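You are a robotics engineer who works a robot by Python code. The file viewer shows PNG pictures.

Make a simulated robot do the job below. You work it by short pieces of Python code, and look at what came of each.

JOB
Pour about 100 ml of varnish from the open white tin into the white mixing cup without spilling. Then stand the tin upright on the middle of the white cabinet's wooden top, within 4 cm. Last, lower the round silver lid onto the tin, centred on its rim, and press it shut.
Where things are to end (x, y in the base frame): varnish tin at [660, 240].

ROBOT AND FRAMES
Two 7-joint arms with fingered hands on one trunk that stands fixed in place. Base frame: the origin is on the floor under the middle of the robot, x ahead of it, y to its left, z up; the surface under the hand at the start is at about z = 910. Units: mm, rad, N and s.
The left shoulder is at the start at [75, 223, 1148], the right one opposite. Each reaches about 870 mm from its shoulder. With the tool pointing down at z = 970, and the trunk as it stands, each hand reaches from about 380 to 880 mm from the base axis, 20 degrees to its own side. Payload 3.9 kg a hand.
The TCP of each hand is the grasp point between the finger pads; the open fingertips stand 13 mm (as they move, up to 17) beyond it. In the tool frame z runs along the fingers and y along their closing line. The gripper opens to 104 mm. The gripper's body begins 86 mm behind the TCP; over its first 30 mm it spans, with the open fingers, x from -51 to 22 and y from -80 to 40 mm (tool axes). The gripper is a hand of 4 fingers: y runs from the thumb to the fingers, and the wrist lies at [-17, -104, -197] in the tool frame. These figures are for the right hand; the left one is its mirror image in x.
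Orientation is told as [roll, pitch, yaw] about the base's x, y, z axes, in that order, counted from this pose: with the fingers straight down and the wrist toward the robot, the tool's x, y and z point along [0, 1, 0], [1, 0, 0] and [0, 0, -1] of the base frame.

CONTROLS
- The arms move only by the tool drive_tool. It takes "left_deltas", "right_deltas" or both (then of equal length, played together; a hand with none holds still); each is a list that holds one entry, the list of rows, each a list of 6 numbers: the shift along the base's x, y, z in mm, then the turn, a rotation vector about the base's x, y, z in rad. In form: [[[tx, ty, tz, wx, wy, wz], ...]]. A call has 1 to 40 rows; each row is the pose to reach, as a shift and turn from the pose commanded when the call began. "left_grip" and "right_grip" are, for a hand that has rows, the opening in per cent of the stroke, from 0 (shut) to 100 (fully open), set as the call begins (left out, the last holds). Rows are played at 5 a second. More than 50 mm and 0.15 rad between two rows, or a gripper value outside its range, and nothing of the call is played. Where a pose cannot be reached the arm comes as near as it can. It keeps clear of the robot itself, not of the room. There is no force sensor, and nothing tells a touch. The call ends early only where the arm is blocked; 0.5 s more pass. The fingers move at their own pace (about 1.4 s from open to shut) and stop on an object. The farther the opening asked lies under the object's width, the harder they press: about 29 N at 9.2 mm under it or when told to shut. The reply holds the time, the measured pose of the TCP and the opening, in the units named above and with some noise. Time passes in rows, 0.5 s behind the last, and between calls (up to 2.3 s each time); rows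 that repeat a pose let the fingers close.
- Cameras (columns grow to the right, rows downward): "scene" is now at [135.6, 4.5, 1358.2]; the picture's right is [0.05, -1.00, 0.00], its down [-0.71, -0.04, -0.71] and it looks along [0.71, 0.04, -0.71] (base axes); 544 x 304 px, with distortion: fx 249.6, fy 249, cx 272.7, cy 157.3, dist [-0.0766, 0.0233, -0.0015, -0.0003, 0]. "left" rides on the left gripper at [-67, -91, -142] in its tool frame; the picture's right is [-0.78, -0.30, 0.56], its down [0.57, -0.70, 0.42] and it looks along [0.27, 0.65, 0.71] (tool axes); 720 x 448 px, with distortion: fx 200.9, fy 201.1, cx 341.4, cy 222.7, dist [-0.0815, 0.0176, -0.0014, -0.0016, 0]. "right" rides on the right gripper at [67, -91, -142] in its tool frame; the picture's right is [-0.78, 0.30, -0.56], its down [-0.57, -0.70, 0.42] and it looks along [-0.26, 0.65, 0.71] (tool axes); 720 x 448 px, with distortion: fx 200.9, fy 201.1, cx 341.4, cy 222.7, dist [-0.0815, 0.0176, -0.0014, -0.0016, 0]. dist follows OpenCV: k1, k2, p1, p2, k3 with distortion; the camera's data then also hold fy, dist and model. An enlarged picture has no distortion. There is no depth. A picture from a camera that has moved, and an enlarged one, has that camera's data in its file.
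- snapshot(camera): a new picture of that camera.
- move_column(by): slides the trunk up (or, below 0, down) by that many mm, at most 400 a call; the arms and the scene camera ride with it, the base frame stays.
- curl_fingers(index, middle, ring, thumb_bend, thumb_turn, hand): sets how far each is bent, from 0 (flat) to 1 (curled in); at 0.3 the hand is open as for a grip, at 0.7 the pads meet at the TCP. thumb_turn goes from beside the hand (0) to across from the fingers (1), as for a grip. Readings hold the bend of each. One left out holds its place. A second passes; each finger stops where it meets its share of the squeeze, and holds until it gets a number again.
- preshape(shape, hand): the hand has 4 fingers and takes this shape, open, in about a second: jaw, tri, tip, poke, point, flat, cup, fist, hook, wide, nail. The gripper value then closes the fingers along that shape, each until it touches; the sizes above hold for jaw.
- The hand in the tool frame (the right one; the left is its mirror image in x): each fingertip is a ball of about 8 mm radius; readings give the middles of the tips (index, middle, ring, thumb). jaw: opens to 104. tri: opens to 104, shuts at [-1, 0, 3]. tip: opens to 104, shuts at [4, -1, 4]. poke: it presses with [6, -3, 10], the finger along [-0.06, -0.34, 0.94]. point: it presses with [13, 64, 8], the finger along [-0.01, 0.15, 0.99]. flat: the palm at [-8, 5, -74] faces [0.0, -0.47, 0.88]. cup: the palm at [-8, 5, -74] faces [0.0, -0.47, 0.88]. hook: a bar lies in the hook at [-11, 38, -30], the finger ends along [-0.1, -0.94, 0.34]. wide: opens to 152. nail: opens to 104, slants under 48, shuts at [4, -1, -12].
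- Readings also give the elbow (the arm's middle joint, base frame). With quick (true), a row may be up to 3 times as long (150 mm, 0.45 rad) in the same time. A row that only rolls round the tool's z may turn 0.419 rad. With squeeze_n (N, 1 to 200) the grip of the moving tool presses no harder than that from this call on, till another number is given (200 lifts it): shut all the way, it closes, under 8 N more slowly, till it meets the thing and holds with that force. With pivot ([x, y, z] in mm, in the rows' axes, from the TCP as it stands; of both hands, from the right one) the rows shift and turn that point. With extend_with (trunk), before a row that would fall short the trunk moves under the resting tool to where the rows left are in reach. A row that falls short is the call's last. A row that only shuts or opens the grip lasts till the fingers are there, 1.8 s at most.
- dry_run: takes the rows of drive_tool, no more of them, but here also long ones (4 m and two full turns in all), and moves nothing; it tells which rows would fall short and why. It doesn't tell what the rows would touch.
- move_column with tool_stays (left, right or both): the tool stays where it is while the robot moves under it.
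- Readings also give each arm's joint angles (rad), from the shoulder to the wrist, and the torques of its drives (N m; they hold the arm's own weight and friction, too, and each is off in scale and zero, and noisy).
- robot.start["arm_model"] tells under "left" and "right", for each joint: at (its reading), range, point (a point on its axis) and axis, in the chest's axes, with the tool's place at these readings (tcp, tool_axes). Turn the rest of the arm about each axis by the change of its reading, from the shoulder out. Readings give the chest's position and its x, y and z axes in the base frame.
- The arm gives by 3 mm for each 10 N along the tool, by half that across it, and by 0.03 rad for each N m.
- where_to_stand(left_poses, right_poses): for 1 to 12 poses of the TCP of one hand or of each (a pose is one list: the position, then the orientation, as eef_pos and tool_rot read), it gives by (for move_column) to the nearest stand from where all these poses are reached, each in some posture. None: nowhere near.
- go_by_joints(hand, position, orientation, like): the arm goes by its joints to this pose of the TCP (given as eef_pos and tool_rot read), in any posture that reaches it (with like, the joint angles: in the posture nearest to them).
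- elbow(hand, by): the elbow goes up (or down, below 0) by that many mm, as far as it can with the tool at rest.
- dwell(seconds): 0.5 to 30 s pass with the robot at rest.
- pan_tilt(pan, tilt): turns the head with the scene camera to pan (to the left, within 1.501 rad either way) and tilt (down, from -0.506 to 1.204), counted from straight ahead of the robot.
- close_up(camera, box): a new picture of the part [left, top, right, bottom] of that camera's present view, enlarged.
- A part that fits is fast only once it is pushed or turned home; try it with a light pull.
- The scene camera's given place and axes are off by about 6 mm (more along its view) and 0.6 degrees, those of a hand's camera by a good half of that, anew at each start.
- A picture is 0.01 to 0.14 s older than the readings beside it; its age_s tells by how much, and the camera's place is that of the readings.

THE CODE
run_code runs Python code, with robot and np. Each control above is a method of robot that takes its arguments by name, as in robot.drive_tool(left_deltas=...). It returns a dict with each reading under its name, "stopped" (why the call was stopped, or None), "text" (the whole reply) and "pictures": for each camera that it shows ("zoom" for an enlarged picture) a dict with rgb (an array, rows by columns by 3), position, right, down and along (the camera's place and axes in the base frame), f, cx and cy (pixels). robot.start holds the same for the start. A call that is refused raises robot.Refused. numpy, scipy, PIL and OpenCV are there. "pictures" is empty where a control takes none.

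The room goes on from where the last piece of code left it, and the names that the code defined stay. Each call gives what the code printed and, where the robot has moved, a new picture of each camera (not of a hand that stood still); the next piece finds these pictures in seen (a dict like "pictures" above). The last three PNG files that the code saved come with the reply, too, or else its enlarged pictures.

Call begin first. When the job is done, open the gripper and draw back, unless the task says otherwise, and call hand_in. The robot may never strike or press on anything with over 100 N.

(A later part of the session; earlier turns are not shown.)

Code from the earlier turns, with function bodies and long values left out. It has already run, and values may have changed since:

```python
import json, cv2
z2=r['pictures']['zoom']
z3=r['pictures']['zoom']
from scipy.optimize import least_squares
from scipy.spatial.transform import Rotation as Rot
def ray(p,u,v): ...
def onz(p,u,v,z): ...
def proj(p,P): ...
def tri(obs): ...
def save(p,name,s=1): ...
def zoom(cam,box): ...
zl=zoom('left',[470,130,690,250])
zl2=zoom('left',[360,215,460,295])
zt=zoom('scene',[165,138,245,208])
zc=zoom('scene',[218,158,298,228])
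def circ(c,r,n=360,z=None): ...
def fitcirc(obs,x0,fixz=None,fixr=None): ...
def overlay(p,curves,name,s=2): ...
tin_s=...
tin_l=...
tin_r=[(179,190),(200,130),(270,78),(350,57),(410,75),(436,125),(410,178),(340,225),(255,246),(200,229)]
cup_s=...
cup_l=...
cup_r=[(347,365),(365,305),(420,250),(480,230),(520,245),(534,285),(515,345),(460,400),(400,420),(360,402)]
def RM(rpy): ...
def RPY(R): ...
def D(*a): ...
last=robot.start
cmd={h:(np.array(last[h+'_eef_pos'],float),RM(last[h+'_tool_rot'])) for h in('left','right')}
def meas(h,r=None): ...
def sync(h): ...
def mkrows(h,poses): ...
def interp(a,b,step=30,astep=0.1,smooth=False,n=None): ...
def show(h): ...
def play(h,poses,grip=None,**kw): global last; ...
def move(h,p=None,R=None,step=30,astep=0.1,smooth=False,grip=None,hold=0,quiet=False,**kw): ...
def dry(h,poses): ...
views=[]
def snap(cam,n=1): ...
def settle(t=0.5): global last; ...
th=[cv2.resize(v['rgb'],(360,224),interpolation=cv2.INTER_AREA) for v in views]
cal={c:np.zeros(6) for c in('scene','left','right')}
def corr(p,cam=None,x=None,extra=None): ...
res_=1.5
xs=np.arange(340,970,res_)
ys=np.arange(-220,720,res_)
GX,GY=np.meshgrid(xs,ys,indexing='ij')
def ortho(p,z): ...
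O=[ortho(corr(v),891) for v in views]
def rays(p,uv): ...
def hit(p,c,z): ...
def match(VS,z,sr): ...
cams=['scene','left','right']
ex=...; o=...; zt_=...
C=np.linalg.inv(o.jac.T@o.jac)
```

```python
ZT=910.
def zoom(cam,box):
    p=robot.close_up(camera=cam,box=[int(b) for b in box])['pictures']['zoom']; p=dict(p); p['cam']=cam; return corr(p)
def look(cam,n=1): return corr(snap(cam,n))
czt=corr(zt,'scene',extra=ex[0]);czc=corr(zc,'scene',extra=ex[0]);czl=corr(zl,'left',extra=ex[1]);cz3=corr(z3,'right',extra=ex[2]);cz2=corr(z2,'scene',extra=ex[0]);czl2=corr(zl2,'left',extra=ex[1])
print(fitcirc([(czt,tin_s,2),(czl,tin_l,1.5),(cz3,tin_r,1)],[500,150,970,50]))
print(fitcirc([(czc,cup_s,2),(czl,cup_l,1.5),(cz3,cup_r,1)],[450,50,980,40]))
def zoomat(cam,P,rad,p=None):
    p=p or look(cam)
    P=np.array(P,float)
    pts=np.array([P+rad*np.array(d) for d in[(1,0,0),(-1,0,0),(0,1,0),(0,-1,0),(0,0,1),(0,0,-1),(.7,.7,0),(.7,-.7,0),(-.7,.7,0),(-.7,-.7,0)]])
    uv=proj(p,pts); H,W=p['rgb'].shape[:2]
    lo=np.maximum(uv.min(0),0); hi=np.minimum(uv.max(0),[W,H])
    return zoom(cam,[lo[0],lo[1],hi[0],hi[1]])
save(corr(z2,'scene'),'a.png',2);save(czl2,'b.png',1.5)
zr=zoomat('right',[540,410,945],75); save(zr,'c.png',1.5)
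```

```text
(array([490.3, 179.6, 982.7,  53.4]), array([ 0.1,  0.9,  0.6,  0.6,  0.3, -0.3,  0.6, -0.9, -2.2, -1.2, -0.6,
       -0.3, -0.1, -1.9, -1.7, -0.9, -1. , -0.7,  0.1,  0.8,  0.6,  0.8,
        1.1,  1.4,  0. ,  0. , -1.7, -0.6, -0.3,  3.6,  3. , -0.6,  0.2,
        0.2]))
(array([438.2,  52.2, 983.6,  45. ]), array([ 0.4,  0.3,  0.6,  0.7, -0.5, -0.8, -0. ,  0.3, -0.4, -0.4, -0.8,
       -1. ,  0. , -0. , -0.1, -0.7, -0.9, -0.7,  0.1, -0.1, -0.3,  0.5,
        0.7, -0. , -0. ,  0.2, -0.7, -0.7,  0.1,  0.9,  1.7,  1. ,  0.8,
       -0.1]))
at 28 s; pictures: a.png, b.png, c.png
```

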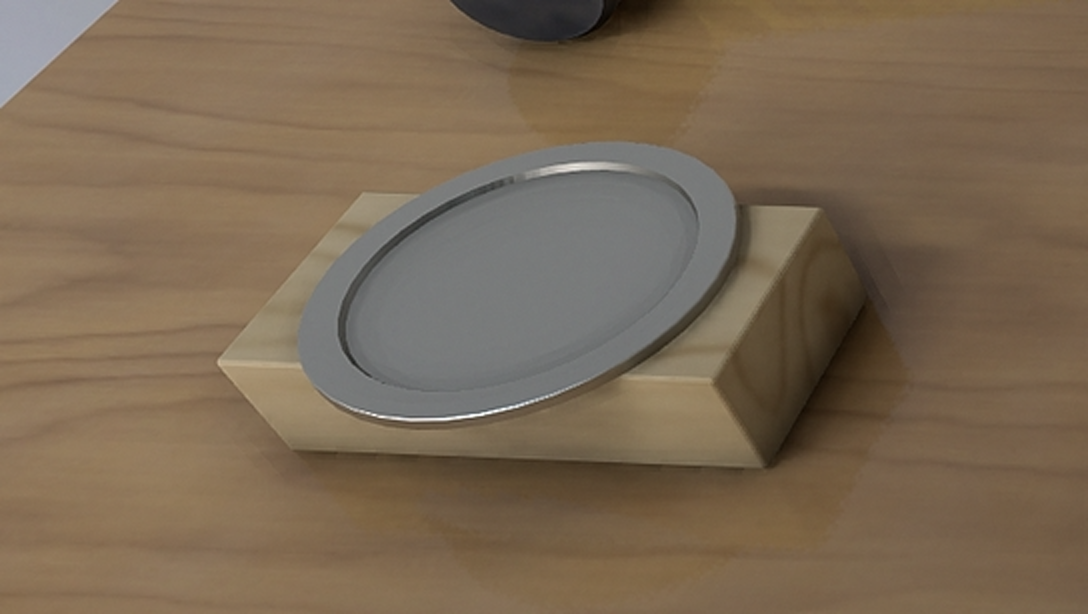

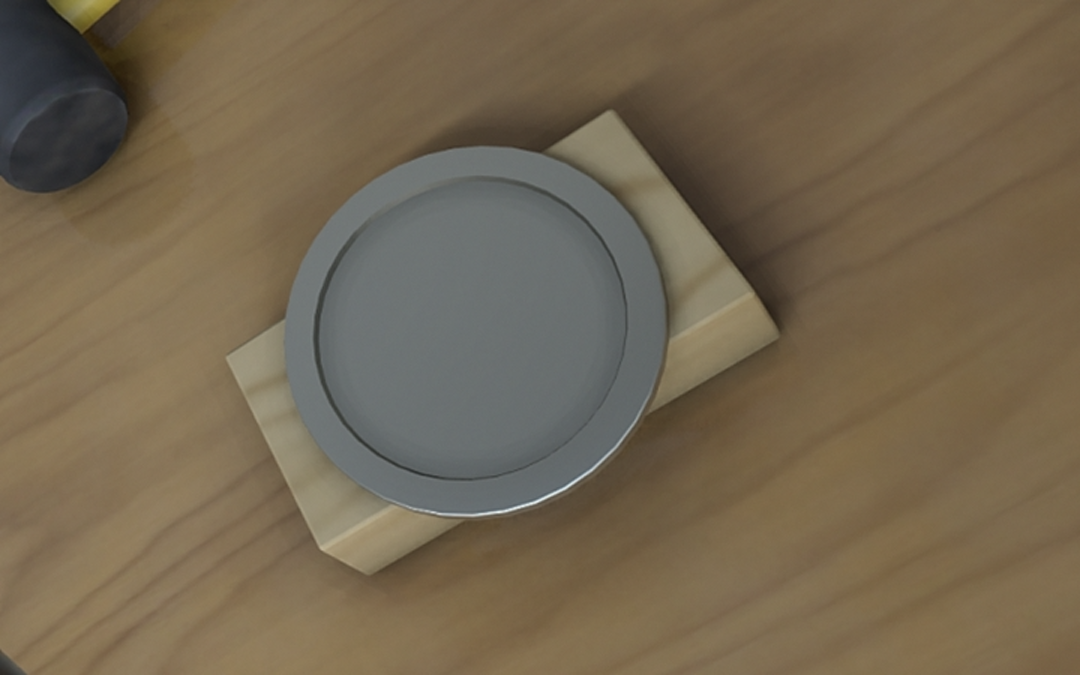

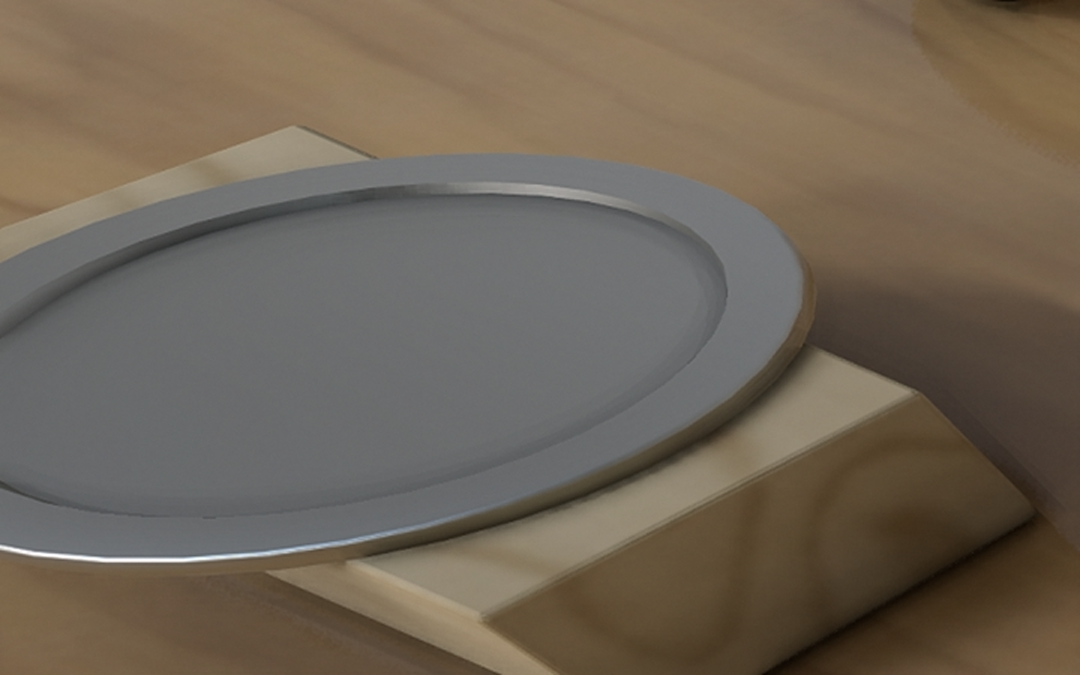

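```python
def T(*o): 
    X,e=tri([(p,(u+.5)/s-.5,(v+.5)/s-.5) for p,u,v,s in o]); return X.round(1),np.round(e,1)
print('blk',T((cz2,218,362,2),(czl2,321,548,1.5)),T((cz2,713,380,2),(czl2,754,292,1.5),(zr,485,617,1.5)),T((cz2,821,208,2),(czl2,612,110,1.5),(zr,917,392,1.5)),T((cz2,363,192,2),(czl2,226,357,1.5),(zr,297,125,1.5)))
print('blk bottom',T((cz2,765,467,2),(czl2,780,335,1.5)),T((cz2,293,449,2),(czl2,369,574,1.5)))
li_s=[(337,330),(365,268),(450,205),(590,161),(670,177),(697,220),(660,297),(560,364),(430,390),(360,373)]
li_l=[(314,330),(345,243),(410,190),(480,176),(560,200),(612,260),(627,320),(600,407),(540,460),(465,479),(390,460),(335,405)]
li_r=[(100,270),(300,201),(480,182),(650,203),(727,285),(670,388),(450,480),(210,517),(50,500)]
print('lid inner',fitcirc([(cz2,li_s,2),(czl2,li_l,1.5),(zr,li_r,1.5)],[540,410,950,45]))
lo_s=[(298,340),(330,270),(430,192),(600,141),(700,160)]
lo_l=[(284,340),(320,230),(400,162),(480,146),(570,166),(640,232),(667,320)]
lo_r=[(100,220),(300,170),(500,153),(680,172),(780,232)]
print('lid outer',fitcirc([(cz2,lo_s,2),(czl2,lo_l,1.5),(zr,lo_r,1.5)],[540,410,950,55]))
liq_s=[(322,300),(360,240),(450,178),(560,153),(640,168),(690,203)]
liq_l=[(85,378),(130,330),(240,301),(330,318),(380,356)]
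print('liq',fitcirc([(czt,liq_s,2),(czl,liq_l,1.5)],[490,180,960,50]))
tin=[490.3,179.6,982.7]; cup=[438.2,52.2,983.6]
overlay(czt,[circ(tin,53.4,120),circ(tin,50.5,120),circ(tin,50.5,120,z=958),circ(tin,53,120,z=910)],'a.png')
overlay(czc,[circ(cup,45,120),circ(cup,43,120),circ(cup,33,120,z=914),circ(cup,36,120,z=910)],'b.png')
overlay(cz3,[circ(cup,45,120),circ(cup,43,120),circ(cup,33,120,z=914),circ(tin,53.4,120),circ(tin,50.5,120,z=958)],'c.png')
```

```text
blk (array([494. , 497.8, 947. ]), array([0.3, 0.3])) (array([494.7, 359.5, 946.7]), array([0.1, 0.7, 0.6])) (array([562.8, 359.6, 946.8]), array([0.3, 0.9, 0.7])) (array([562.7, 498.3, 946.8]), array([0.3, 0.9, 0.6]))
blk bottom (array([493.8, 359.6, 910.7]), array([0.2, 0.2])) (array([493.7, 497.6, 910.6]), array([0.2, 0.2]))
lid inner (array([529.1, 429. , 951. ,  45.6]), array([ 0.8, -0.1, -1.5,  1. ,  0.9, -0.1, -1.1, -0.7, -0.3,  0.9, -0.4,
       -0.7, -0.5, -0.7, -0.6, -0.3,  0.6,  1.1,  1.1,  0.7,  0. , -0.9,
       -1.6,  0.4,  0.9,  1.7,  0. ,  1.1, -0.8, -0.4, -0.5]))
lid outer (array([528.8, 428.8, 951.2,  55.5]), array([ 0.1, -0.6, -1.1,  0.2,  0.4, -0.3, -0.6, -0. , -0.8, -0.6, -0.4,
        0.7,  0.6,  0.3,  0.4,  1.3,  0.3]))
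liq (array([489.8, 179.4, 954.3,  49.6]), array([ 0.7, -0.4, -0.5,  0.8,  0.8,  0.5, -0.2, -0.5, -0.7, -0.3, -0. ]))
at 28 s; pictures: a.png, b.png, c.png
```

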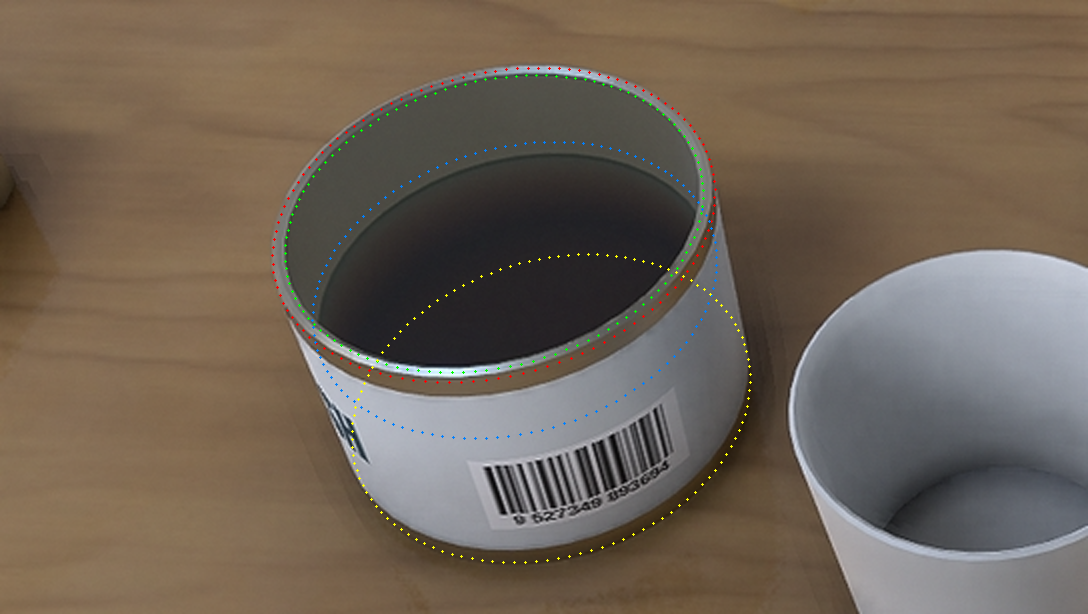

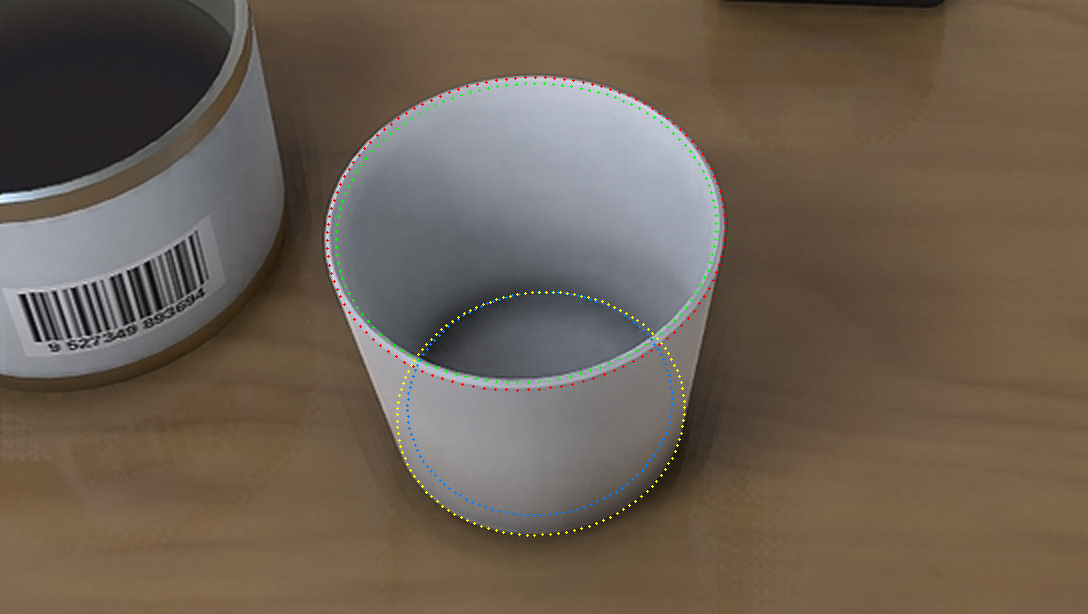

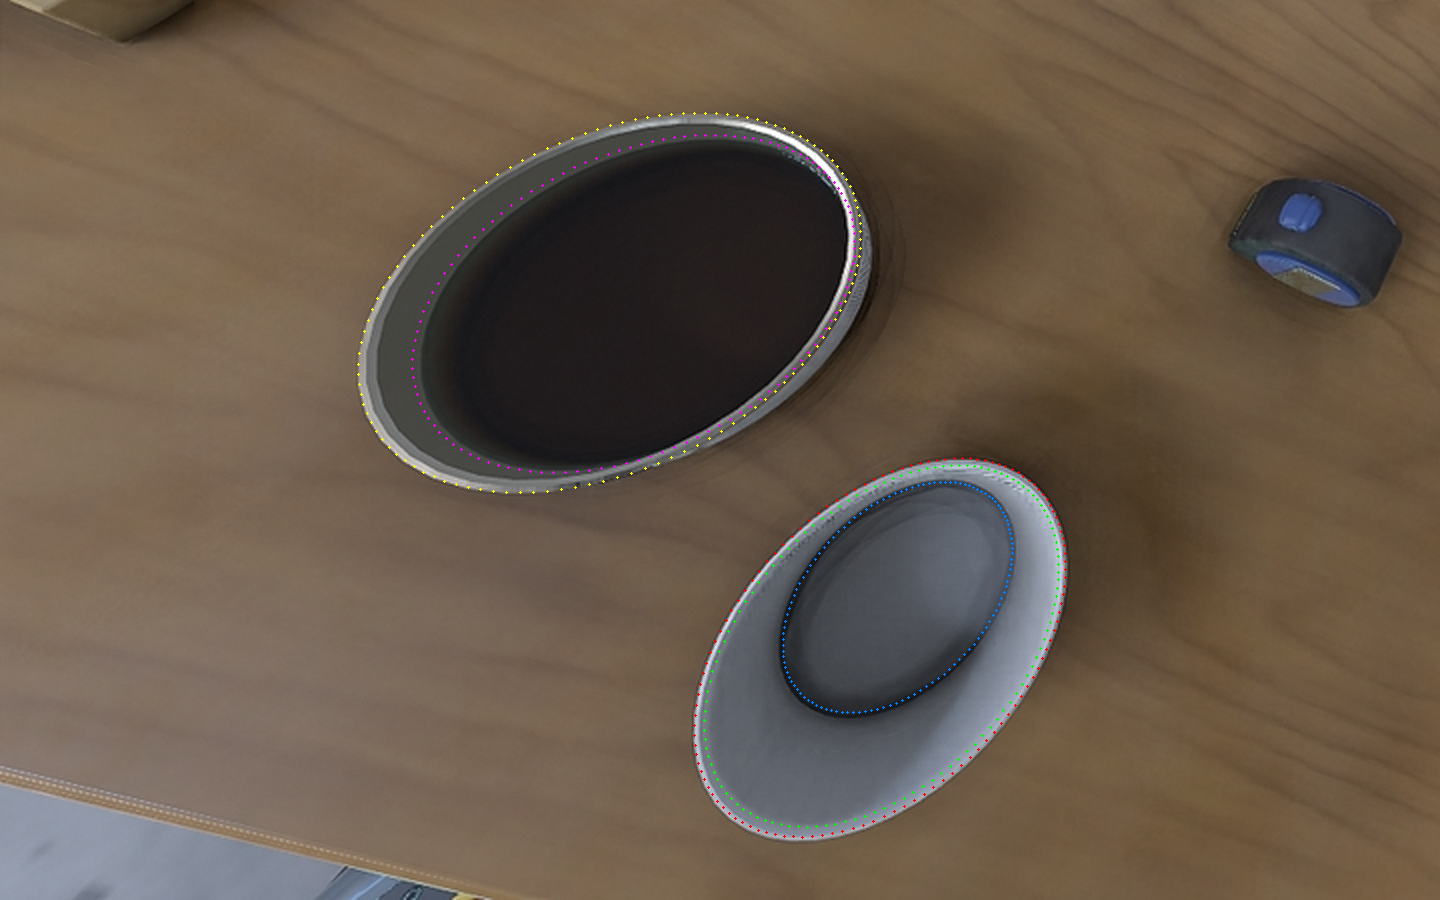

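```python
def vleft(th,R=50.3,H=71.):
    x=np.linspace(-R,R,2001); h=np.clip(H-(R-x)*np.tan(np.radians(th)),0,None)
    return np.trapezoid(2*np.sqrt(np.clip(R*R-x*x,0,None))*h,x)/1000
V0=np.pi*50.3**2*(71-29.2)/1000
print(V0,[(t,round(V0-vleft(t),1)) for t in(28,30,32,34,36,38,39,40,41,42)])
last=robot.preshape(shape='wide',hand='left'); print(last['left_fingertips'],last['left_opening'],last['left_bend'])
Rg=RM(D(-60,0,0)); pg=np.array([490.3,176.6,959.])
pre=pg-Rg[:,2]*110
def chain(h,wps,step=40,astep=.14):
    a=cmd[h];o=[]
    for b in wps: o+=interp(a,b,step,astep); a=b
    return o
def tilt_pose(th,lip,lip0=np.array([490.3,179.6-53,983.]),p0=pg,Rr=Rg):
    Q=Rot.from_rotvec([np.radians(th),0,0]).as_matrix()
    return (np.array(lip,float)+Q@(p0-lip0),Q@Rr)
wps=[(pre+[0,0,40],Rg),(pre,Rg),(pg,Rg),(pg+[0,0,90],Rg),tilt_pose(25,[438,60,1060]),tilt_pose(42,[438,52,1048]),(pg+[0,0,90],Rg),(np.array([660,237,1000.]),Rg),(np.array([660,237,959.]),Rg)]
print(dry('left',chain('left',wps)))
for w in [[660,237,959,*D(-60,0,0)],[660,240,980,0,0,0],[529,429,948,0,0,0],[*wps[5][0],*RPY(wps[5][1])],[*pg,*RPY(Rg)]]:
    print(np.round(w,2),robot.where_to_stand(left_poses=[list(map(float,w))])['text'])
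```

```text
332.24780815929773 [(28, np.float64(-19.5)), (30, np.float64(-1.3)), (32, np.float64(17.7)), (34, np.float64(37.6)), (36, np.float64(58.3)), (38, np.float64(79.1)), (39, np.float64(89.1)), (40, np.float64(99.0)), (41, np.float64(108.5)), (42, np.float64(117.8))]
[[-14.7, 82.2, -13.4], [12.0, 82.6, -11.5], [36.5, 79.4, -13.1], [-0.1, -83.9, -13.3]] 144.5 [0.14, 0.16, 0.16, 0.0, 0.96]
left hand would fall short: row 8, 9, 10, 14, 15, 16, 17, 18, 19, 20, 21, 22, 23 (row 8: joint 3, 5 at its end (1 is at the shoulder); short by 24.0 mm and 0.0 rad; another posture of the arm reaches the last pose; with extend_with the robot looks for a place from which the rows are in reach)
left fingertips at the last pose, as now bent (base frame): [[743.0, 241.0, 978.0], [745.0, 253.0, 955.0], [742.0, 268.0, 933.0], [577.0, 249.0, 965.0]]
[660.   237.   959.    -1.05   0.     0.  ] by: 0.0
[660 240 980   0   0   0] by: 0.0
[529 429 948   0   0   0] by: 0.0
[ 4.38000e+02  1.05220e+02  1.06362e+03 -3.10000e-01  0.00000e+00
  0.00000e+00] by: 0.0
[490.3  176.6  959.    -1.05   0.     0.  ] by: 0.0
at 29 s; pictures: scene, left
```

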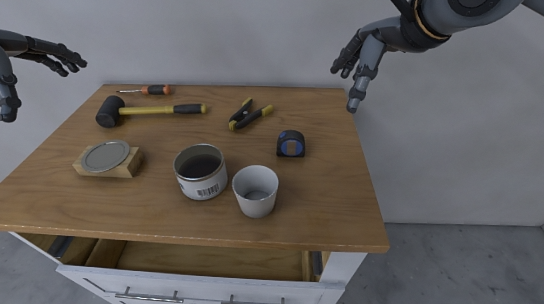

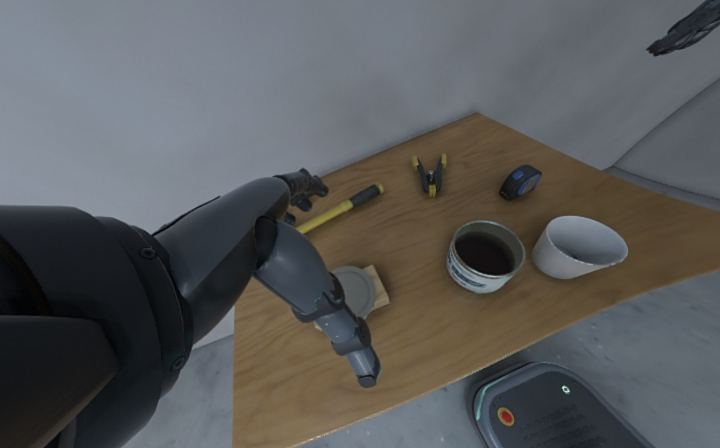

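```python
AM=robot.start['arm_model']
def fk(h,q,chest=None,pts=False):
    m=AM[h]; chest=np.array(last['chest position'] if chest is None else chest,float)
    Rr=np.eye(3); t=np.zeros(3); P=[]
    for i in range(7):
        a=np.array(m['axis'][i]); a=a/np.linalg.norm(a); c=np.array(m['point'][i])
        P.append(Rr@c+t+chest)
        Q=Rot.from_rotvec(a*(q[i]-m['at'][i])).as_matrix()
        t=Rr@(c-Q@c)+t; Rr=Rr@Q
    p=Rr@np.array(m['tcp'])+t+chest; R=Rr@np.array(m['tool_axes']).T
    return (p,R,np.array(P)) if pts else (p,R)
def ik(h,p,R,q0,chest=None,w=0.3,mid=0.0):
    lim=np.array(AM[h]['range']); c=lim.mean(1); hw=(lim[:,1]-lim[:,0])/2
    def f(q):
        a,b=fk(h,q,chest)
        return np.r_[a-p,300*Rot.from_matrix(b@R.T).as_rotvec(),w*(q-q0),mid*((q-c)/hw)**4]
    o=least_squares(f,np.clip(q0,lim[:,0]+1e-3,lim[:,1]-1e-3),bounds=(lim[:,0],lim[:,1]))
    return o.x,np.linalg.norm(o.fun[:6]),np.minimum(o.x-lim[:,0],lim[:,1]-o.x).min()
q=np.array(last['left_joint angles']); print(q,fk('left',q)[0],last['left_eef_pos'])
q0=np.array([0.8,1.0,-0.3,1.8,1.5,-1.0,0.5])
for ch in (1143,1243):
  for name,(p,R) in zip('a pre grasp up t25 t42 up over place'.split(),wps):
    qq,e,mg=ik('left',p,R,q0,[0,0,ch],w=0.05,mid=2); print(ch,name,qq.round(2),round(e,1),round(mg,2),fk('left',qq,[0,0,ch],True)[2][3].round())
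```

```text
[ 0.969  2.25  -0.757  2.004  2.356 -0.948  0.248] [ 479.65212752  399.77316386 1149.4781915 ] [480.0, 399.8, 1148.7]
1143 a [-0.15  1.01  0.46  2.2   1.8  -1.07  0.72] 0.0 0.31 [  62.  476. 1000.]
1143 pre [-0.18  0.94  0.41  2.19  1.75 -1.06  0.65] 0.0 0.32 [ 53. 463. 980.]
1143 grasp [-0.15  0.75  0.11  2.33  1.35 -0.96  0.78] 0.0 0.18 [ 58. 423. 933.]
1143 up [-0.32  1.64  0.32  2.36  1.98 -0.39  0.86] 0.0 0.15 [  72.  512. 1168.]
1143 t25 [ 0.41  0.17 -0.01  2.51  0.65 -2.01  0.88] 24.6 0.0 [219. 260. 893.]
1143 t42 [ 0.59  0.58 -0.24  2.51  0.79 -2.01  1.14] 20.7 0.0 [262. 355. 961.]
1143 up [-0.32  1.64  0.32  2.36  1.98 -0.39  0.86] 0.0 0.15 [  72.  512. 1168.]
1143 over [ 0.46  0.83 -0.04  1.64  1.56 -1.05  0.59] 0.0 0.87 [217. 423. 986.]
1143 place [ 0.42  0.77 -0.04  1.6   1.53 -1.03  0.51] 0.0 0.91 [211. 412. 968.]
1243 a [-0.2   0.81  0.33  2.15  1.67 -1.06  0.52] 0.0 0.37 [  44.  440. 1051.]
1243 pre [-0.21  0.74  0.28  2.1   1.62 -1.06  0.43] 0.0 0.42 [  40.  423. 1035.]
1243 grasp [-0.21  0.58  0.01  2.17  1.31 -0.93  0.5 ] 0.0 0.35 [  37.  381. 1001.]
1243 up [-0.16  0.72  0.1   2.32  1.33 -0.97  0.75] 0.0 0.2 [  55.  415. 1026.]
1243 t25 [ 0.06 -0.4  -0.08  2.51  0.1  -1.89  0.26] 3.1 0.0 [114. 107. 980.]
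1243 t42 [ 0.13 -0.02 -0.35  2.51  0.02 -1.93  0.52] 0.1 0.0 [136. 204. 960.]
1243 up [-0.16  0.72  0.1   2.32  1.33 -0.97  0.75] 0.0 0.2 [  55.  415. 1026.]
1243 over [ 0.38  0.67 -0.03  1.52  1.51 -1.02  0.37] 0.0 0.99 [ 205.  392. 1046.]
1243 place [ 0.37  0.6  -0.02  1.44  1.5  -1.02  0.27] 0.0 0.99 [ 205.  378. 1034.]
at 29 s; pictures: none, as the robot has not moved
```

```python
tinc=np.array([490.3,179.6,910.]); cupc=np.array([438.2,52.2,910.])
def plan(yaw,pitch=30,yawp=None,side=0,yawe=None):
    yawp=yaw if yawp is None else yawp; yawe=yaw if yawe is None else yawe
    Rg=RM(D(pitch-90,0,yaw)); Z=lambda a:Rot.from_euler('z',a,degrees=True).as_matrix()
    a=Z(yaw)@np.array([0,-1,0.]); pg=tinc+3*a+[0,0,49]
    d=Z(yaw-side)@np.array([0,-1,0.]); lip0=tinc+53*d+[0,0,73]
    def tp(th,z):
        Q=Z(yawp-yaw)@Rot.from_rotvec(np.cross([0,0,1],d)*np.radians(th)).as_matrix()
        return (np.r_[cupc[:2],z]+Q@(pg-lip0),Q@Rg)
    Qe=Z(yawe-yaw)
    return [(pg-Rg[:,2]*110,Rg),(pg,Rg),(pg+[0,0,90],Rg),tp(15,1062),tp(30,1055),tp(42,1048),(np.array([660,240,959.])+3*Qe@a,Qe@Rg)]
for side in (0,40):
 for yaw in(-45,-30,-15,0,20):
  for ch in(1050,1143,1250,1350,1430):
    qq=q0; ms=[]; es=[]; el=[]
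    for p,R in plan(yaw,side=side):
        qq,e,mg=ik('left',p,R,qq,[0,0,ch],w=0.2,mid=2); ms.append(round(mg,2)); es.append(e); el.append(fk('left',qq,[0,0,ch],True)[2][3][2])
    print(side,yaw,ch,np.array(ms),round(max(es),1),round(min(el)))
```

```text
0 -45 1050 [0.31 0.5  0.44 0.55 0.47 0.39 0.09] 12.7 935
0 -45 1143 [0.36 0.55 0.5  0.48 0.37 0.27 0.17] 20.7 1000
0 -45 1250 [0.39 0.58 0.55 0.51 0.36 0.24 0.28] 41.8 1079
0 -45 1350 [0.38 0.58 0.58 0.63 0.45 0.32 0.32] 71.9 1156
0 -45 1430 [0.3  0.   0.   0.   0.   0.   0.32] 177.2 1268
0 -30 1050 [0.49 0.53 0.56 0.32 0.28 0.24 0.47] 0.0 907
0 -30 1143 [0.54 0.58 0.53 0.26 0.18 0.12 0.49] 0.0 970
0 -30 1250 [0.58 0.74 0.6  0.29 0.18 0.11 0.33] 5.0 1048
0 -30 1350 [0.59 0.75 0.75 0.42 0.28 0.21 0.32] 37.1 1125
0 -30 1430 [0.57 0.73 0.75 0.59 0.43 0.35 0.32] 69.2 1192
0 -15 1050 [0.6  0.32 0.34 0.12 0.11 0.1  0.71] 0.0 903
0 -15 1143 [0.61 0.37 0.32 0.04 0.01 0.   0.73] 0.2 957
0 -15 1250 [0.71 0.54 0.39 0.09 0.03 0.   0.73] 0.1 1028
0 -15 1350 [0.78 0.79 0.56 0.24 0.16 0.13 0.35] 0.4 1077
0 -15 1430 [0.77 0.85 0.76 0.41 0.31 0.27 0.32] 34.8 1165
0 0 1050 [0.32 0.15 0.19 0.   0.04 0.1  0.02] 2.1 925
0 0 1143 [0.32 0.18 0.15 0.   0.   0.   0.  ] 31.4 936
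0 0 1250 [0.43 0.36 0.21 0.   0.   0.   0.89] 2.3 966
0 0 1350 [0.62 0.61 0.38 0.11 0.07 0.09 0.8 ] 0.0 1061
0 0 1430 [0.85 0.81 0.58 0.35 0.25 0.22 0.36] 0.3 1163
0 20 1050 [0.   0.02 0.   0.   0.   0.02 0.17] 51.1 1088
0 20 1143 [0.   0.12 0.03 0.   0.   0.   0.  ] 64.7 1090
0 20 1250 [0.09 0.17 0.   0.   0.   0.   0.72] 163.4 1268
0 20 1350 [0.29 0.41 0.19 0.   0.   0.   1.01] 119.7 1263
0 20 1430 [0.52 0.67 0.38 0.01 0.   0.   0.86] 53.9 1187
40 -45 1050 [0.31 0.5  0.44 0.56 0.46 0.36 0.09] 12.7 935
40 -45 1143 [0.36 0.55 0.5  0.52 0.41 0.31 0.17] 20.7 1000
40 -45 1250 [0.39 0.58 0.55 0.58 0.45 0.35 0.28] 41.8 1059
40 -45 1350 [0.38 0.58 0.58 0.73 0.59 0.48 0.32] 71.9 1128
40 -45 1430 [0.3  0.   0.   0.   0.   0.   0.32] 134.3 1268
40 -30 1050 [0.49 0.53 0.56 0.34 0.26 0.18 0.46] 0.0 907
40 -30 1143 [0.54 0.58 0.53 0.3  0.21 0.13 0.48] 0.0 959
40 -30 1250 [0.58 0.74 0.6  0.37 0.26 0.18 0.33] 5.0 1005
40 -30 1350 [0.59 0.75 0.75 0.52 0.4  0.32 0.32] 37.1 1096
40 -30 1430 [0.57 0.73 0.75 0.71 0.58 0.49 0.32] 69.2 1182
40 -15 1050 [0.6  0.32 0.34 0.14 0.08 0.02 0.7 ] 0.0 903
40 -15 1143 [0.61 0.37 0.32 0.11 0.04 0.   0.71] 0.1 875
40 -15 1250 [0.71 0.54 0.39 0.19 0.11 0.05 0.73] 0.0 969
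40 -15 1350 [0.78 0.79 0.56 0.35 0.26 0.34 0.1 ] 1.3 1086
40 -15 1430 [0.77 0.85 0.76 0.53 0.43 0.46 0.  ] 35.2 1169
40 0 1050 [0.32 0.15 0.19 0.01 0.   0.   0.02] 7.6 925
40 0 1143 [0.32 0.18 0.15 0.02 0.   0.   0.91] 32.8 936
40 0 1250 [0.43 0.36 0.21 0.04 0.   0.   0.89] 2.5 960
40 0 1350 [0.62 0.61 0.38 0.31 0.28 0.24 0.94] 0.0 1097
40 0 1430 [0.85 0.81 0.58 0.44 0.46 0.46 0.29] 0.8 1163
40 20 1050 [0.   0.02 0.   0.   0.   0.   0.17] 40.2 1088
40 20 1143 [0.   0.12 0.03 0.   0.   0.   0.  ] 46.2 1090
40 20 1250 [0.09 0.17 0.   0.   0.   0.   0.72] 76.9 1269
40 20 1350 [0.29 0.41 0.19 0.03 0.   0.   1.01] 19.5 1244
40 20 1430 [0.52 0.67 0.38 0.22 0.11 0.1  0.93] 0.0 1196
at 29 s; pictures: none, as the robot has not moved
```

```python
last=robot.move_column(by=190); sync('left'); sync('right'); show('left'); show('right')
PL=plan(-15,yawp=-35,yawe=-5)
qq=q0
for p,R in PL:
    qq,e,mg=ik('left',p,R,qq,w=0.2,mid=2); print(p.round(),qq.round(2),round(e,1),round(mg,2),fk('left',qq,None,True)[2][3].round())
Rg=PL[0][1]; p1=PL[0][0]+[0,0,110]
ql=ik('left',p1,Rg,q0,w=0.2,mid=2)[0]; print(ql)
last=robot.go_by_joints(hand='left',position=list(map(float,p1)),orientation=list(map(float,RPY(Rg))),like=list(map(float,ql)))
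print(last['stopped']); cmd['left']=(p1,Rg); show('left')
print(dry('left',chain('left',PL)))
```

```text
left t 32.2 pos [481.1, 399.5, 1338.0] rpy [-19.8   0.1  -0.3] open 151.2 cmd [ 481.1  399.5 1338. ] [-19.8   0.1  -0.3] elbow [25.0, 464.7, 1485.2] q [0.993, 2.246, -0.778, 2.009, 2.344, -0.951, 0.255] chest [-0.5, 0.1, 1333.2]
right t 32.2 pos [520.4, -99.1, 1338.9] rpy [20.  -0.1  0.1] open 103.7 cmd [ 520.4  -99.1 1338.9] [20.  -0.1  0.1] elbow [242.9, -456.9, 1409.1] q [1.349, 1.391, -0.785, 1.916, -1.576, 1.283, -2.121] chest [-0.5, 0.1, 1333.2]
[ 514.  269. 1014.] [ 0.04  0.73  0.08  1.64  1.8  -1.23  0.  ] 0.0 0.78 [ 111.  418. 1122.]
[490. 177. 959.] [-0.05  0.59 -0.07  1.77  1.62 -1.06  0.02] 0.0 0.74 [  85.  382. 1090.]
[ 490.  177. 1049.] [-0.05  0.71 -0.    1.99  1.64 -1.07  0.26] 0.0 0.53 [  84.  411. 1112.]
[ 469.   97. 1052.] [ 0.21  0.87 -0.34  2.05  1.58 -1.07  0.23] 0.0 0.46 [ 154.  434. 1151.]
[ 470.   98. 1059.] [ 0.24  0.92 -0.4   2.2   1.29 -1.09  0.36] 0.0 0.31 [ 159.  443. 1164.]
[ 469.   96. 1064.] [ 0.25  0.85 -0.43  2.29  1.01 -1.21  0.42] 0.0 0.22 [ 162.  428. 1148.]
[660. 237. 959.] [ 0.48  0.48  0.02  1.04  1.56 -1.11 -0.11] 0.0 0.88 [ 237.  344. 1124.]
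[ 0.05218104  0.86152098  0.18767098  1.83758964  1.86441882 -1.25311818
  0.24912997]
None
left t 35.1 pos [515.0, 268.9, 1123.2] rpy [-60.   -0.2 -15. ] open 151.2 cmd [ 514.2  268.7 1124. ] [-60.   0. -15.] elbow [113.3, 443.4, 1149.0] q [0.051, 0.855, 0.195, 1.84, 1.859, -1.257, 0.248] chest [-0.8, 0.1, 1332.7]
every row is in reach
left fingertips at the last pose, as now bent (base frame): [[742.0, 234.0, 979.0], [745.0, 246.0, 956.0], [746.0, 262.0, 935.0], [577.0, 256.0, 966.0]]
at 35 s; pictures: scene, right, left
```

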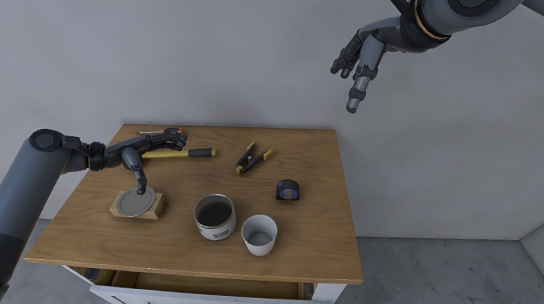

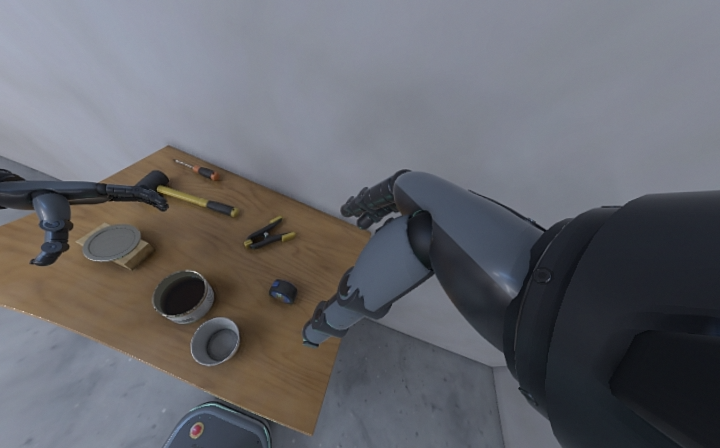

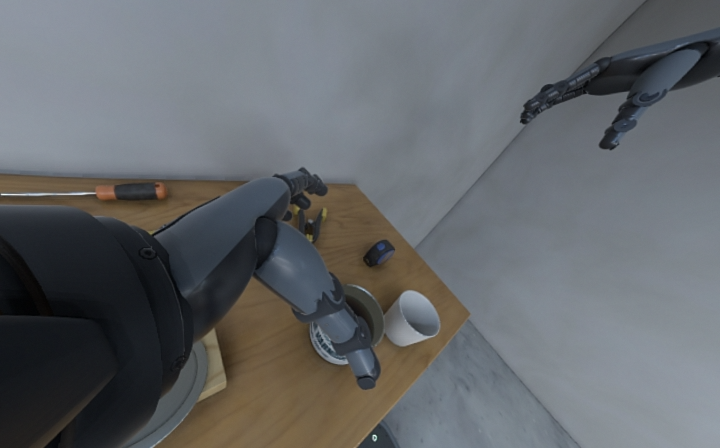

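```python
print(dry('right',chain('right',[(np.array([600,-90,1090.]),RM(D(55,0,0)))])))
move('right',[600,-90,1090],RM(D(55,0,0)),hold=1)
last=robot.pan_tilt(pan=0.25,tilt=0.95)
move('left',*PL[0],step=25,hold=2)
print(last['left_fingertips'],last['left_opening'])
s=look('scene'); save(zoomat('scene',[500,230,990],150,s),'a.png',2)
save(zoomat('right',[500,220,980],130),'b.png',1.5)
```

```text
every row is in reach
right fingertips at the last pose, as now bent (base frame): [[659.0, -82.0, 1100.0], [660.0, -94.0, 1080.0], [660.0, -111.0, 1063.0], [540.0, -90.0, 1091.0]]
right t 37.5 pos [598.5, -91.8, 1091.3] rpy [55.   0.  -0.1] open 103.7 cmd [ 600.  -90. 1090.] [55.  0.  0.] elbow [212.9, -456.4, 1225.0] q [0.552, 1.091, -0.784, 1.63, -1.265, 0.396, -2.759] chest [-1.1, 0.2, 1331.9]
left t 40.3 pos [513.6, 268.3, 1013.5] rpy [-59.9  -0.2 -15. ] open 151.2 cmd [ 514.2  268.7 1014. ] [-60.   0. -15.] elbow [112.3, 416.5, 1121.1] q [0.038, 0.733, 0.087, 1.649, 1.801, -1.227, 0.002] chest [-0.7, 0.0, 1331.9]
[[-14.5, 82.9, -13.9], [11.0, 84.1, -13.7], [36.2, 83.2, -16.0], [-0.1, -83.7, -13.7]] 151.2
at 40 s; pictures: scene, right, left, a.png, b.png
```

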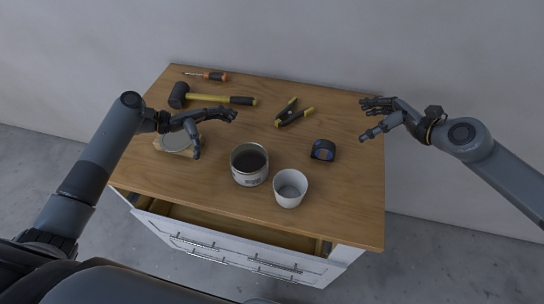

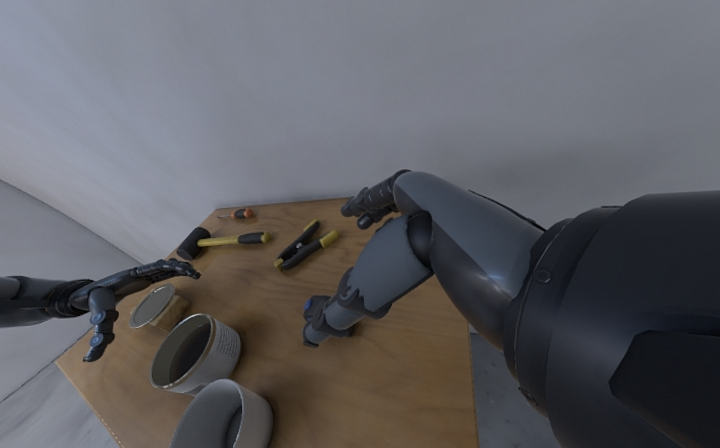

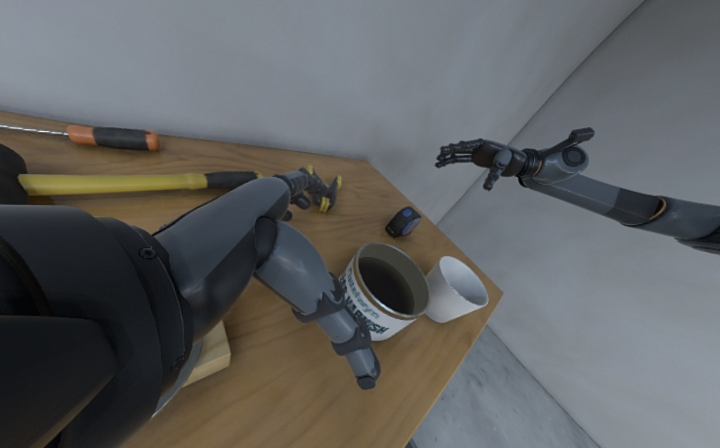

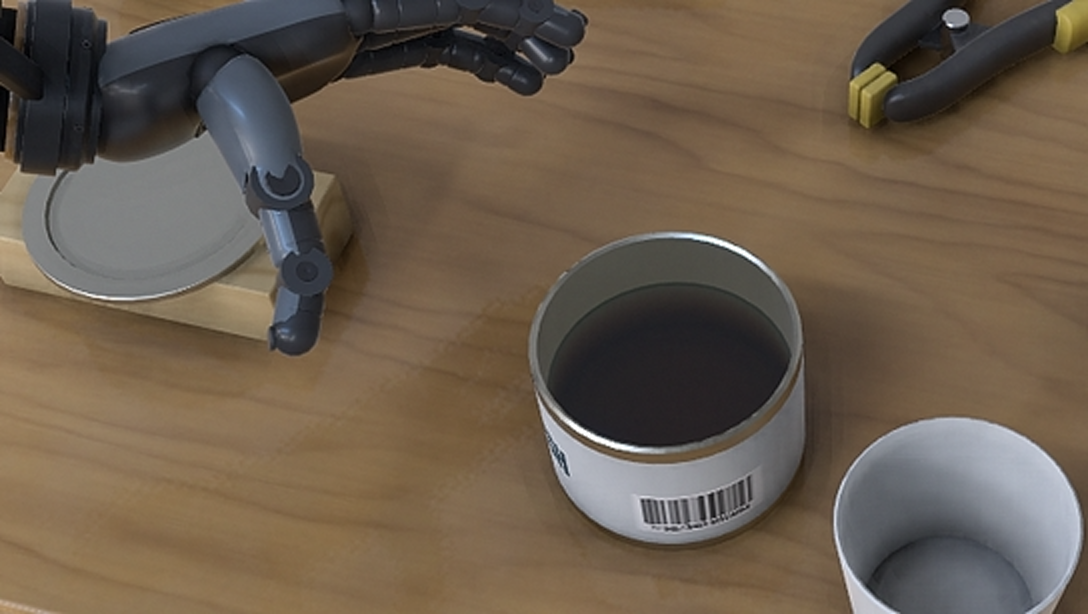

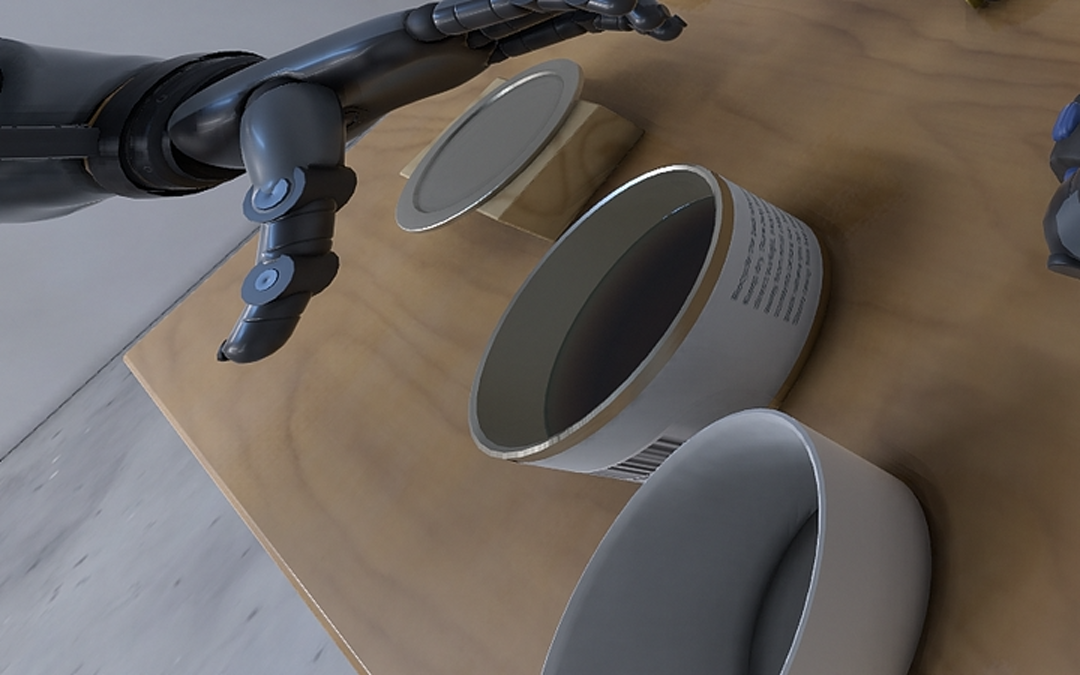

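```python
move('right',[620,-70,1100],RM(D(55,15,15)),hold=1)
pg=PL[1][0]
move('left',pg-Rg[:,2]*20,step=15,hold=2)
s=look('scene'); z=zoomat('scene',[495,200,970],120,s)
overlay(z,[circ(tin,53.4,120)],'a.png')
save(zoomat('right',[495,200,960],110),'b.png',1.5)
```

```text
right t 41.8 pos [619.0, -70.9, 1101.1] rpy [55.  14.8 15. ] open 103.7 cmd [ 620.  -70. 1100.] [55. 15. 15.] elbow [280.9, -404.8, 1229.9] q [0.819, 0.895, -0.852, 1.25, -1.107, 0.899, -2.885] chest [0.2, -1.2, 1332.2]
left t 43.4 pos [493.4, 192.5, 968.5] rpy [-59.9  -0.1 -15. ] open 151.2 cmd [494.  193.4 969. ] [-60.   0. -15.] elbow [90.2, 391.9, 1096.7] q [-0.037, 0.632, -0.045, 1.765, 1.67, -1.077, 0.023] chest [0.4, -0.7, 1332.0]
at 43 s; pictures: scene, right, left, a.png, b.png
```

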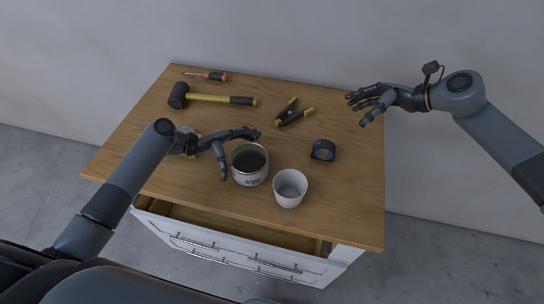

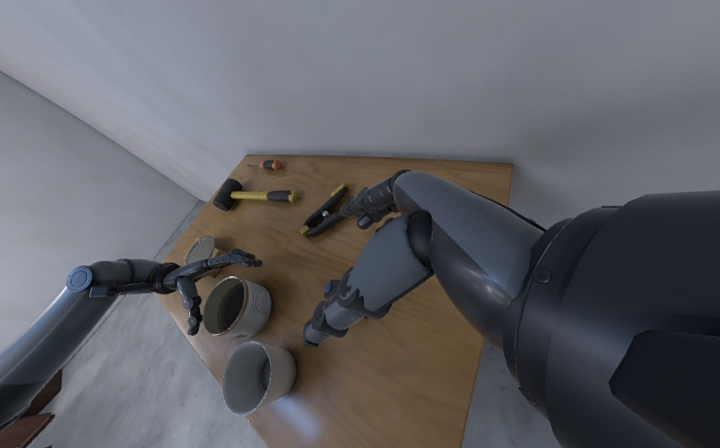

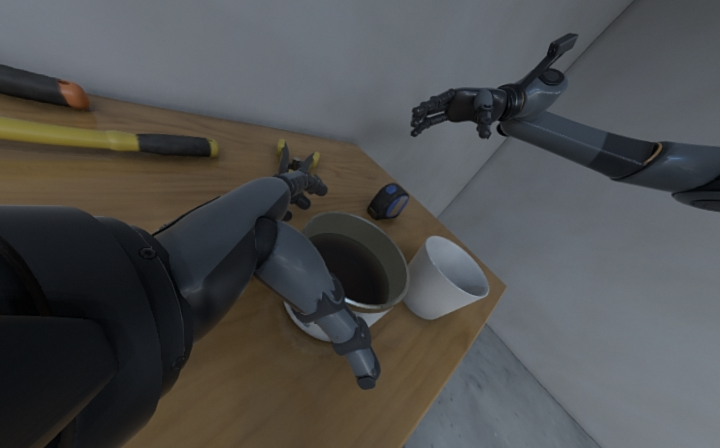

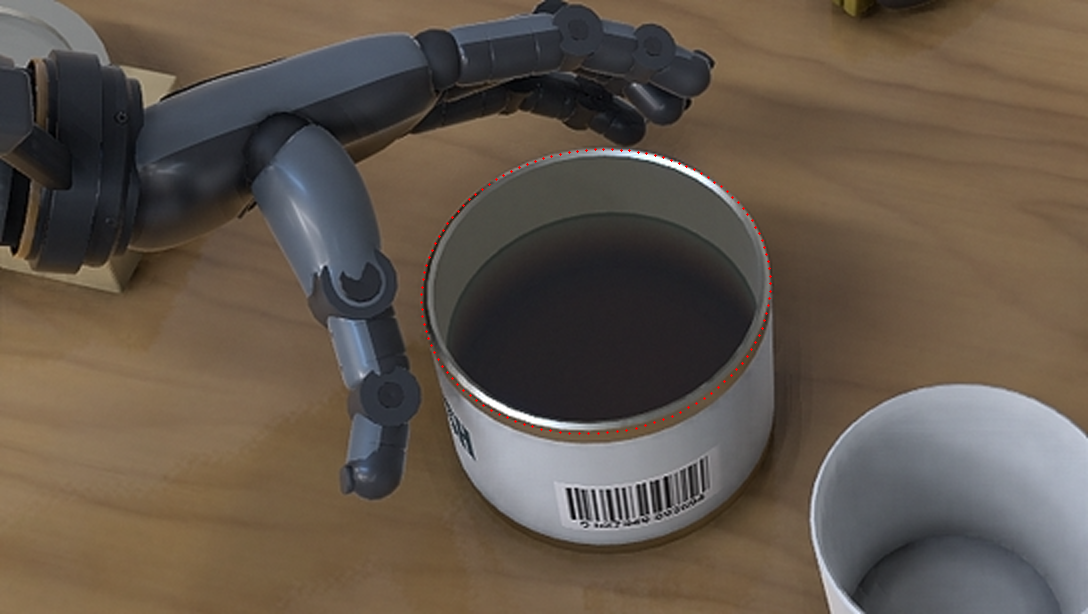

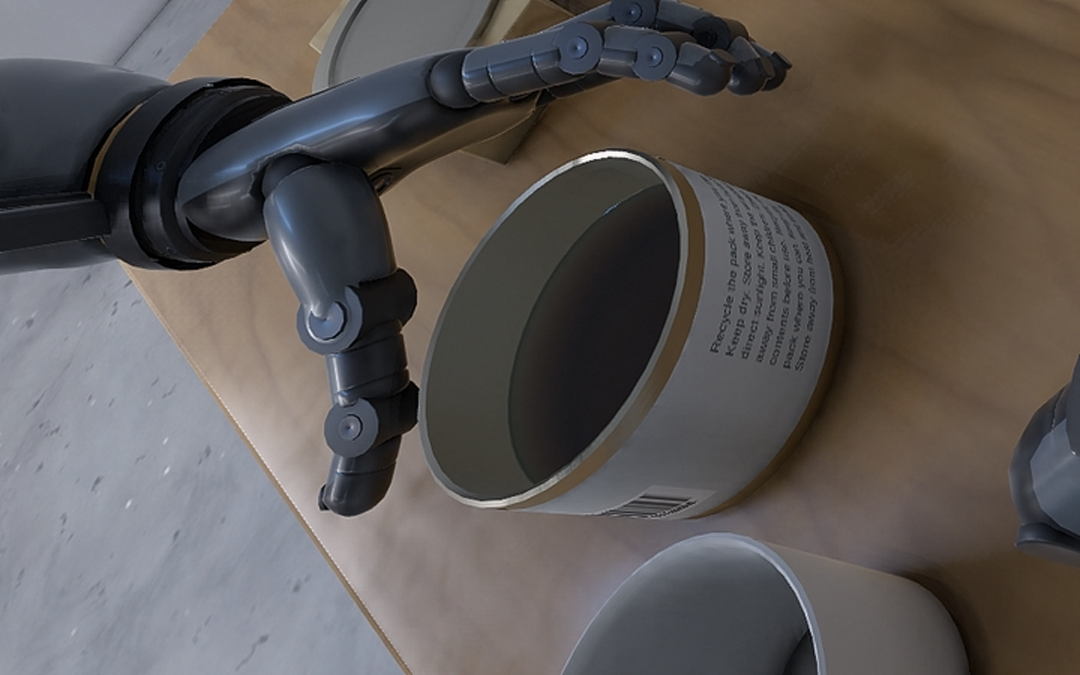

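```python
zr=zoomat('right',[495,200,960],110)
def totool(h,X):
    p,R=meas(h); return (np.array(X)-p)@R
def frtool(h,X):
    p,R=meas(h); return np.array(X)@R.T+p
for nm,a,b in [('mcp',(360,281),(326,322)),('ip',(391,396),(351,427)),('idx pip',(577,30),(577,47)),('idx dip',(652,43),(654,56))]:
    X,e=T((z,*a,2),(zr,*b,1.5)); print(nm,X,e,totool('left',X).round(1),'r',np.hypot(*(X-tinc)[:2]).round(1))
print(frtool('left',last['left_fingertips']).round(1))
```

```text
mcp [ 456.9  239.1 1009.2] [0.3 0.3] [-17.5 -47.2 -51.2] r 68.2
ip [432.8 223.8 990. ] [0.2 0.2] [-11.4 -66.6 -23.4] r 72.5
idx pip [ 563.2  206.5 1013.2] [0.2 0.2] [-22.7  63.9 -49.7] r 77.7
idx dip [ 572.2  184.9 1002.5] [0.4 0.4] [-22.7  78.1 -28.3] r 82.1
[[574.7 175.6 988.2]
 [579.1 187.5 966. ]
 [582.1 201.8 945.4]
 [415.6 225.6 975.3]]
at 43 s; pictures: 124_zoom.png
```

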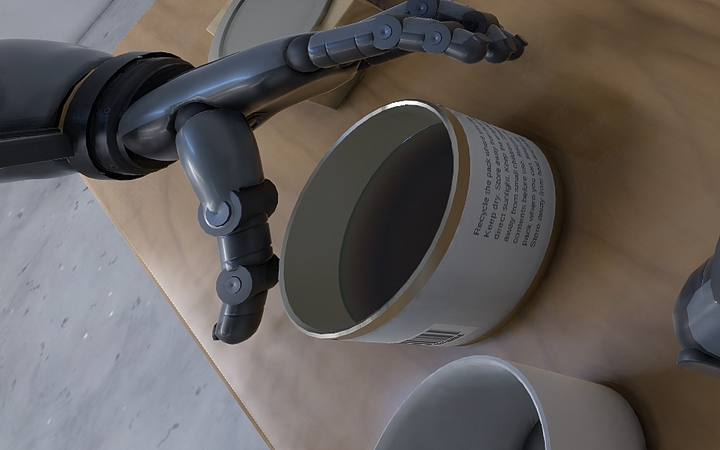

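```python
av=Rg[:,2].copy(); av[2]=0; av/=np.linalg.norm(av)
pg=tinc-2*av+[0,0,49]
move('left',pg,step=6,hold=1)
move('left',grip=78,hold=4)
print(last['left_fingertips'],last['left_bend'])
F=frtool('left',last['left_fingertips']); print(F.round(1),np.hypot(*(F-tinc)[:,:2].T).round(1))
s=look('scene'); z=zoomat('scene',[495,200,970],100,s)
overlay(z,[circ(tin,53.4,120)],'a.png')
save(zoomat('right',[495,200,960],100),'b.png',1.5)
```

```text
left t 44.4 pos [491.1, 181.5, 960.5] rpy [-60.   -0.2 -15. ] open 151.2 cmd [490.8 181.5 959. ] [-60.   0. -15.] elbow [87.2, 384.1, 1092.4] q [-0.042, 0.611, -0.072, 1.766, 1.649, -1.054, 0.016] chest [0.3, -0.3, 1332.1]
left t 50.4 pos [490.8, 181.4, 960.6] rpy [-59.9  -0.2 -15.2] open 134.1 cmd [490.8 181.5 959. ] [-60.   0. -15.] elbow [84.5, 389.7, 1093.4] q [-0.044, 0.611, -0.072, 1.768, 1.648, -1.052, 0.017] chest [0.2, -0.5, 1332.0]
[[-13.1, 66.3, -3.6], [11.0, 69.9, -2.4], [34.7, 66.0, -2.7], [0.0, -73.2, -6.9]] [0.27, 0.25, 0.26, 0.0, 0.97]
[[553.8 160.7 973.9]
 [560.3 170.4 952.5]
 [559.7 183.1 932.1]
 [421.7 206.3 963.8]] [66.3 70.6 69.5 73.6]
at 53 s; pictures: scene, left, a.png, b.png
```

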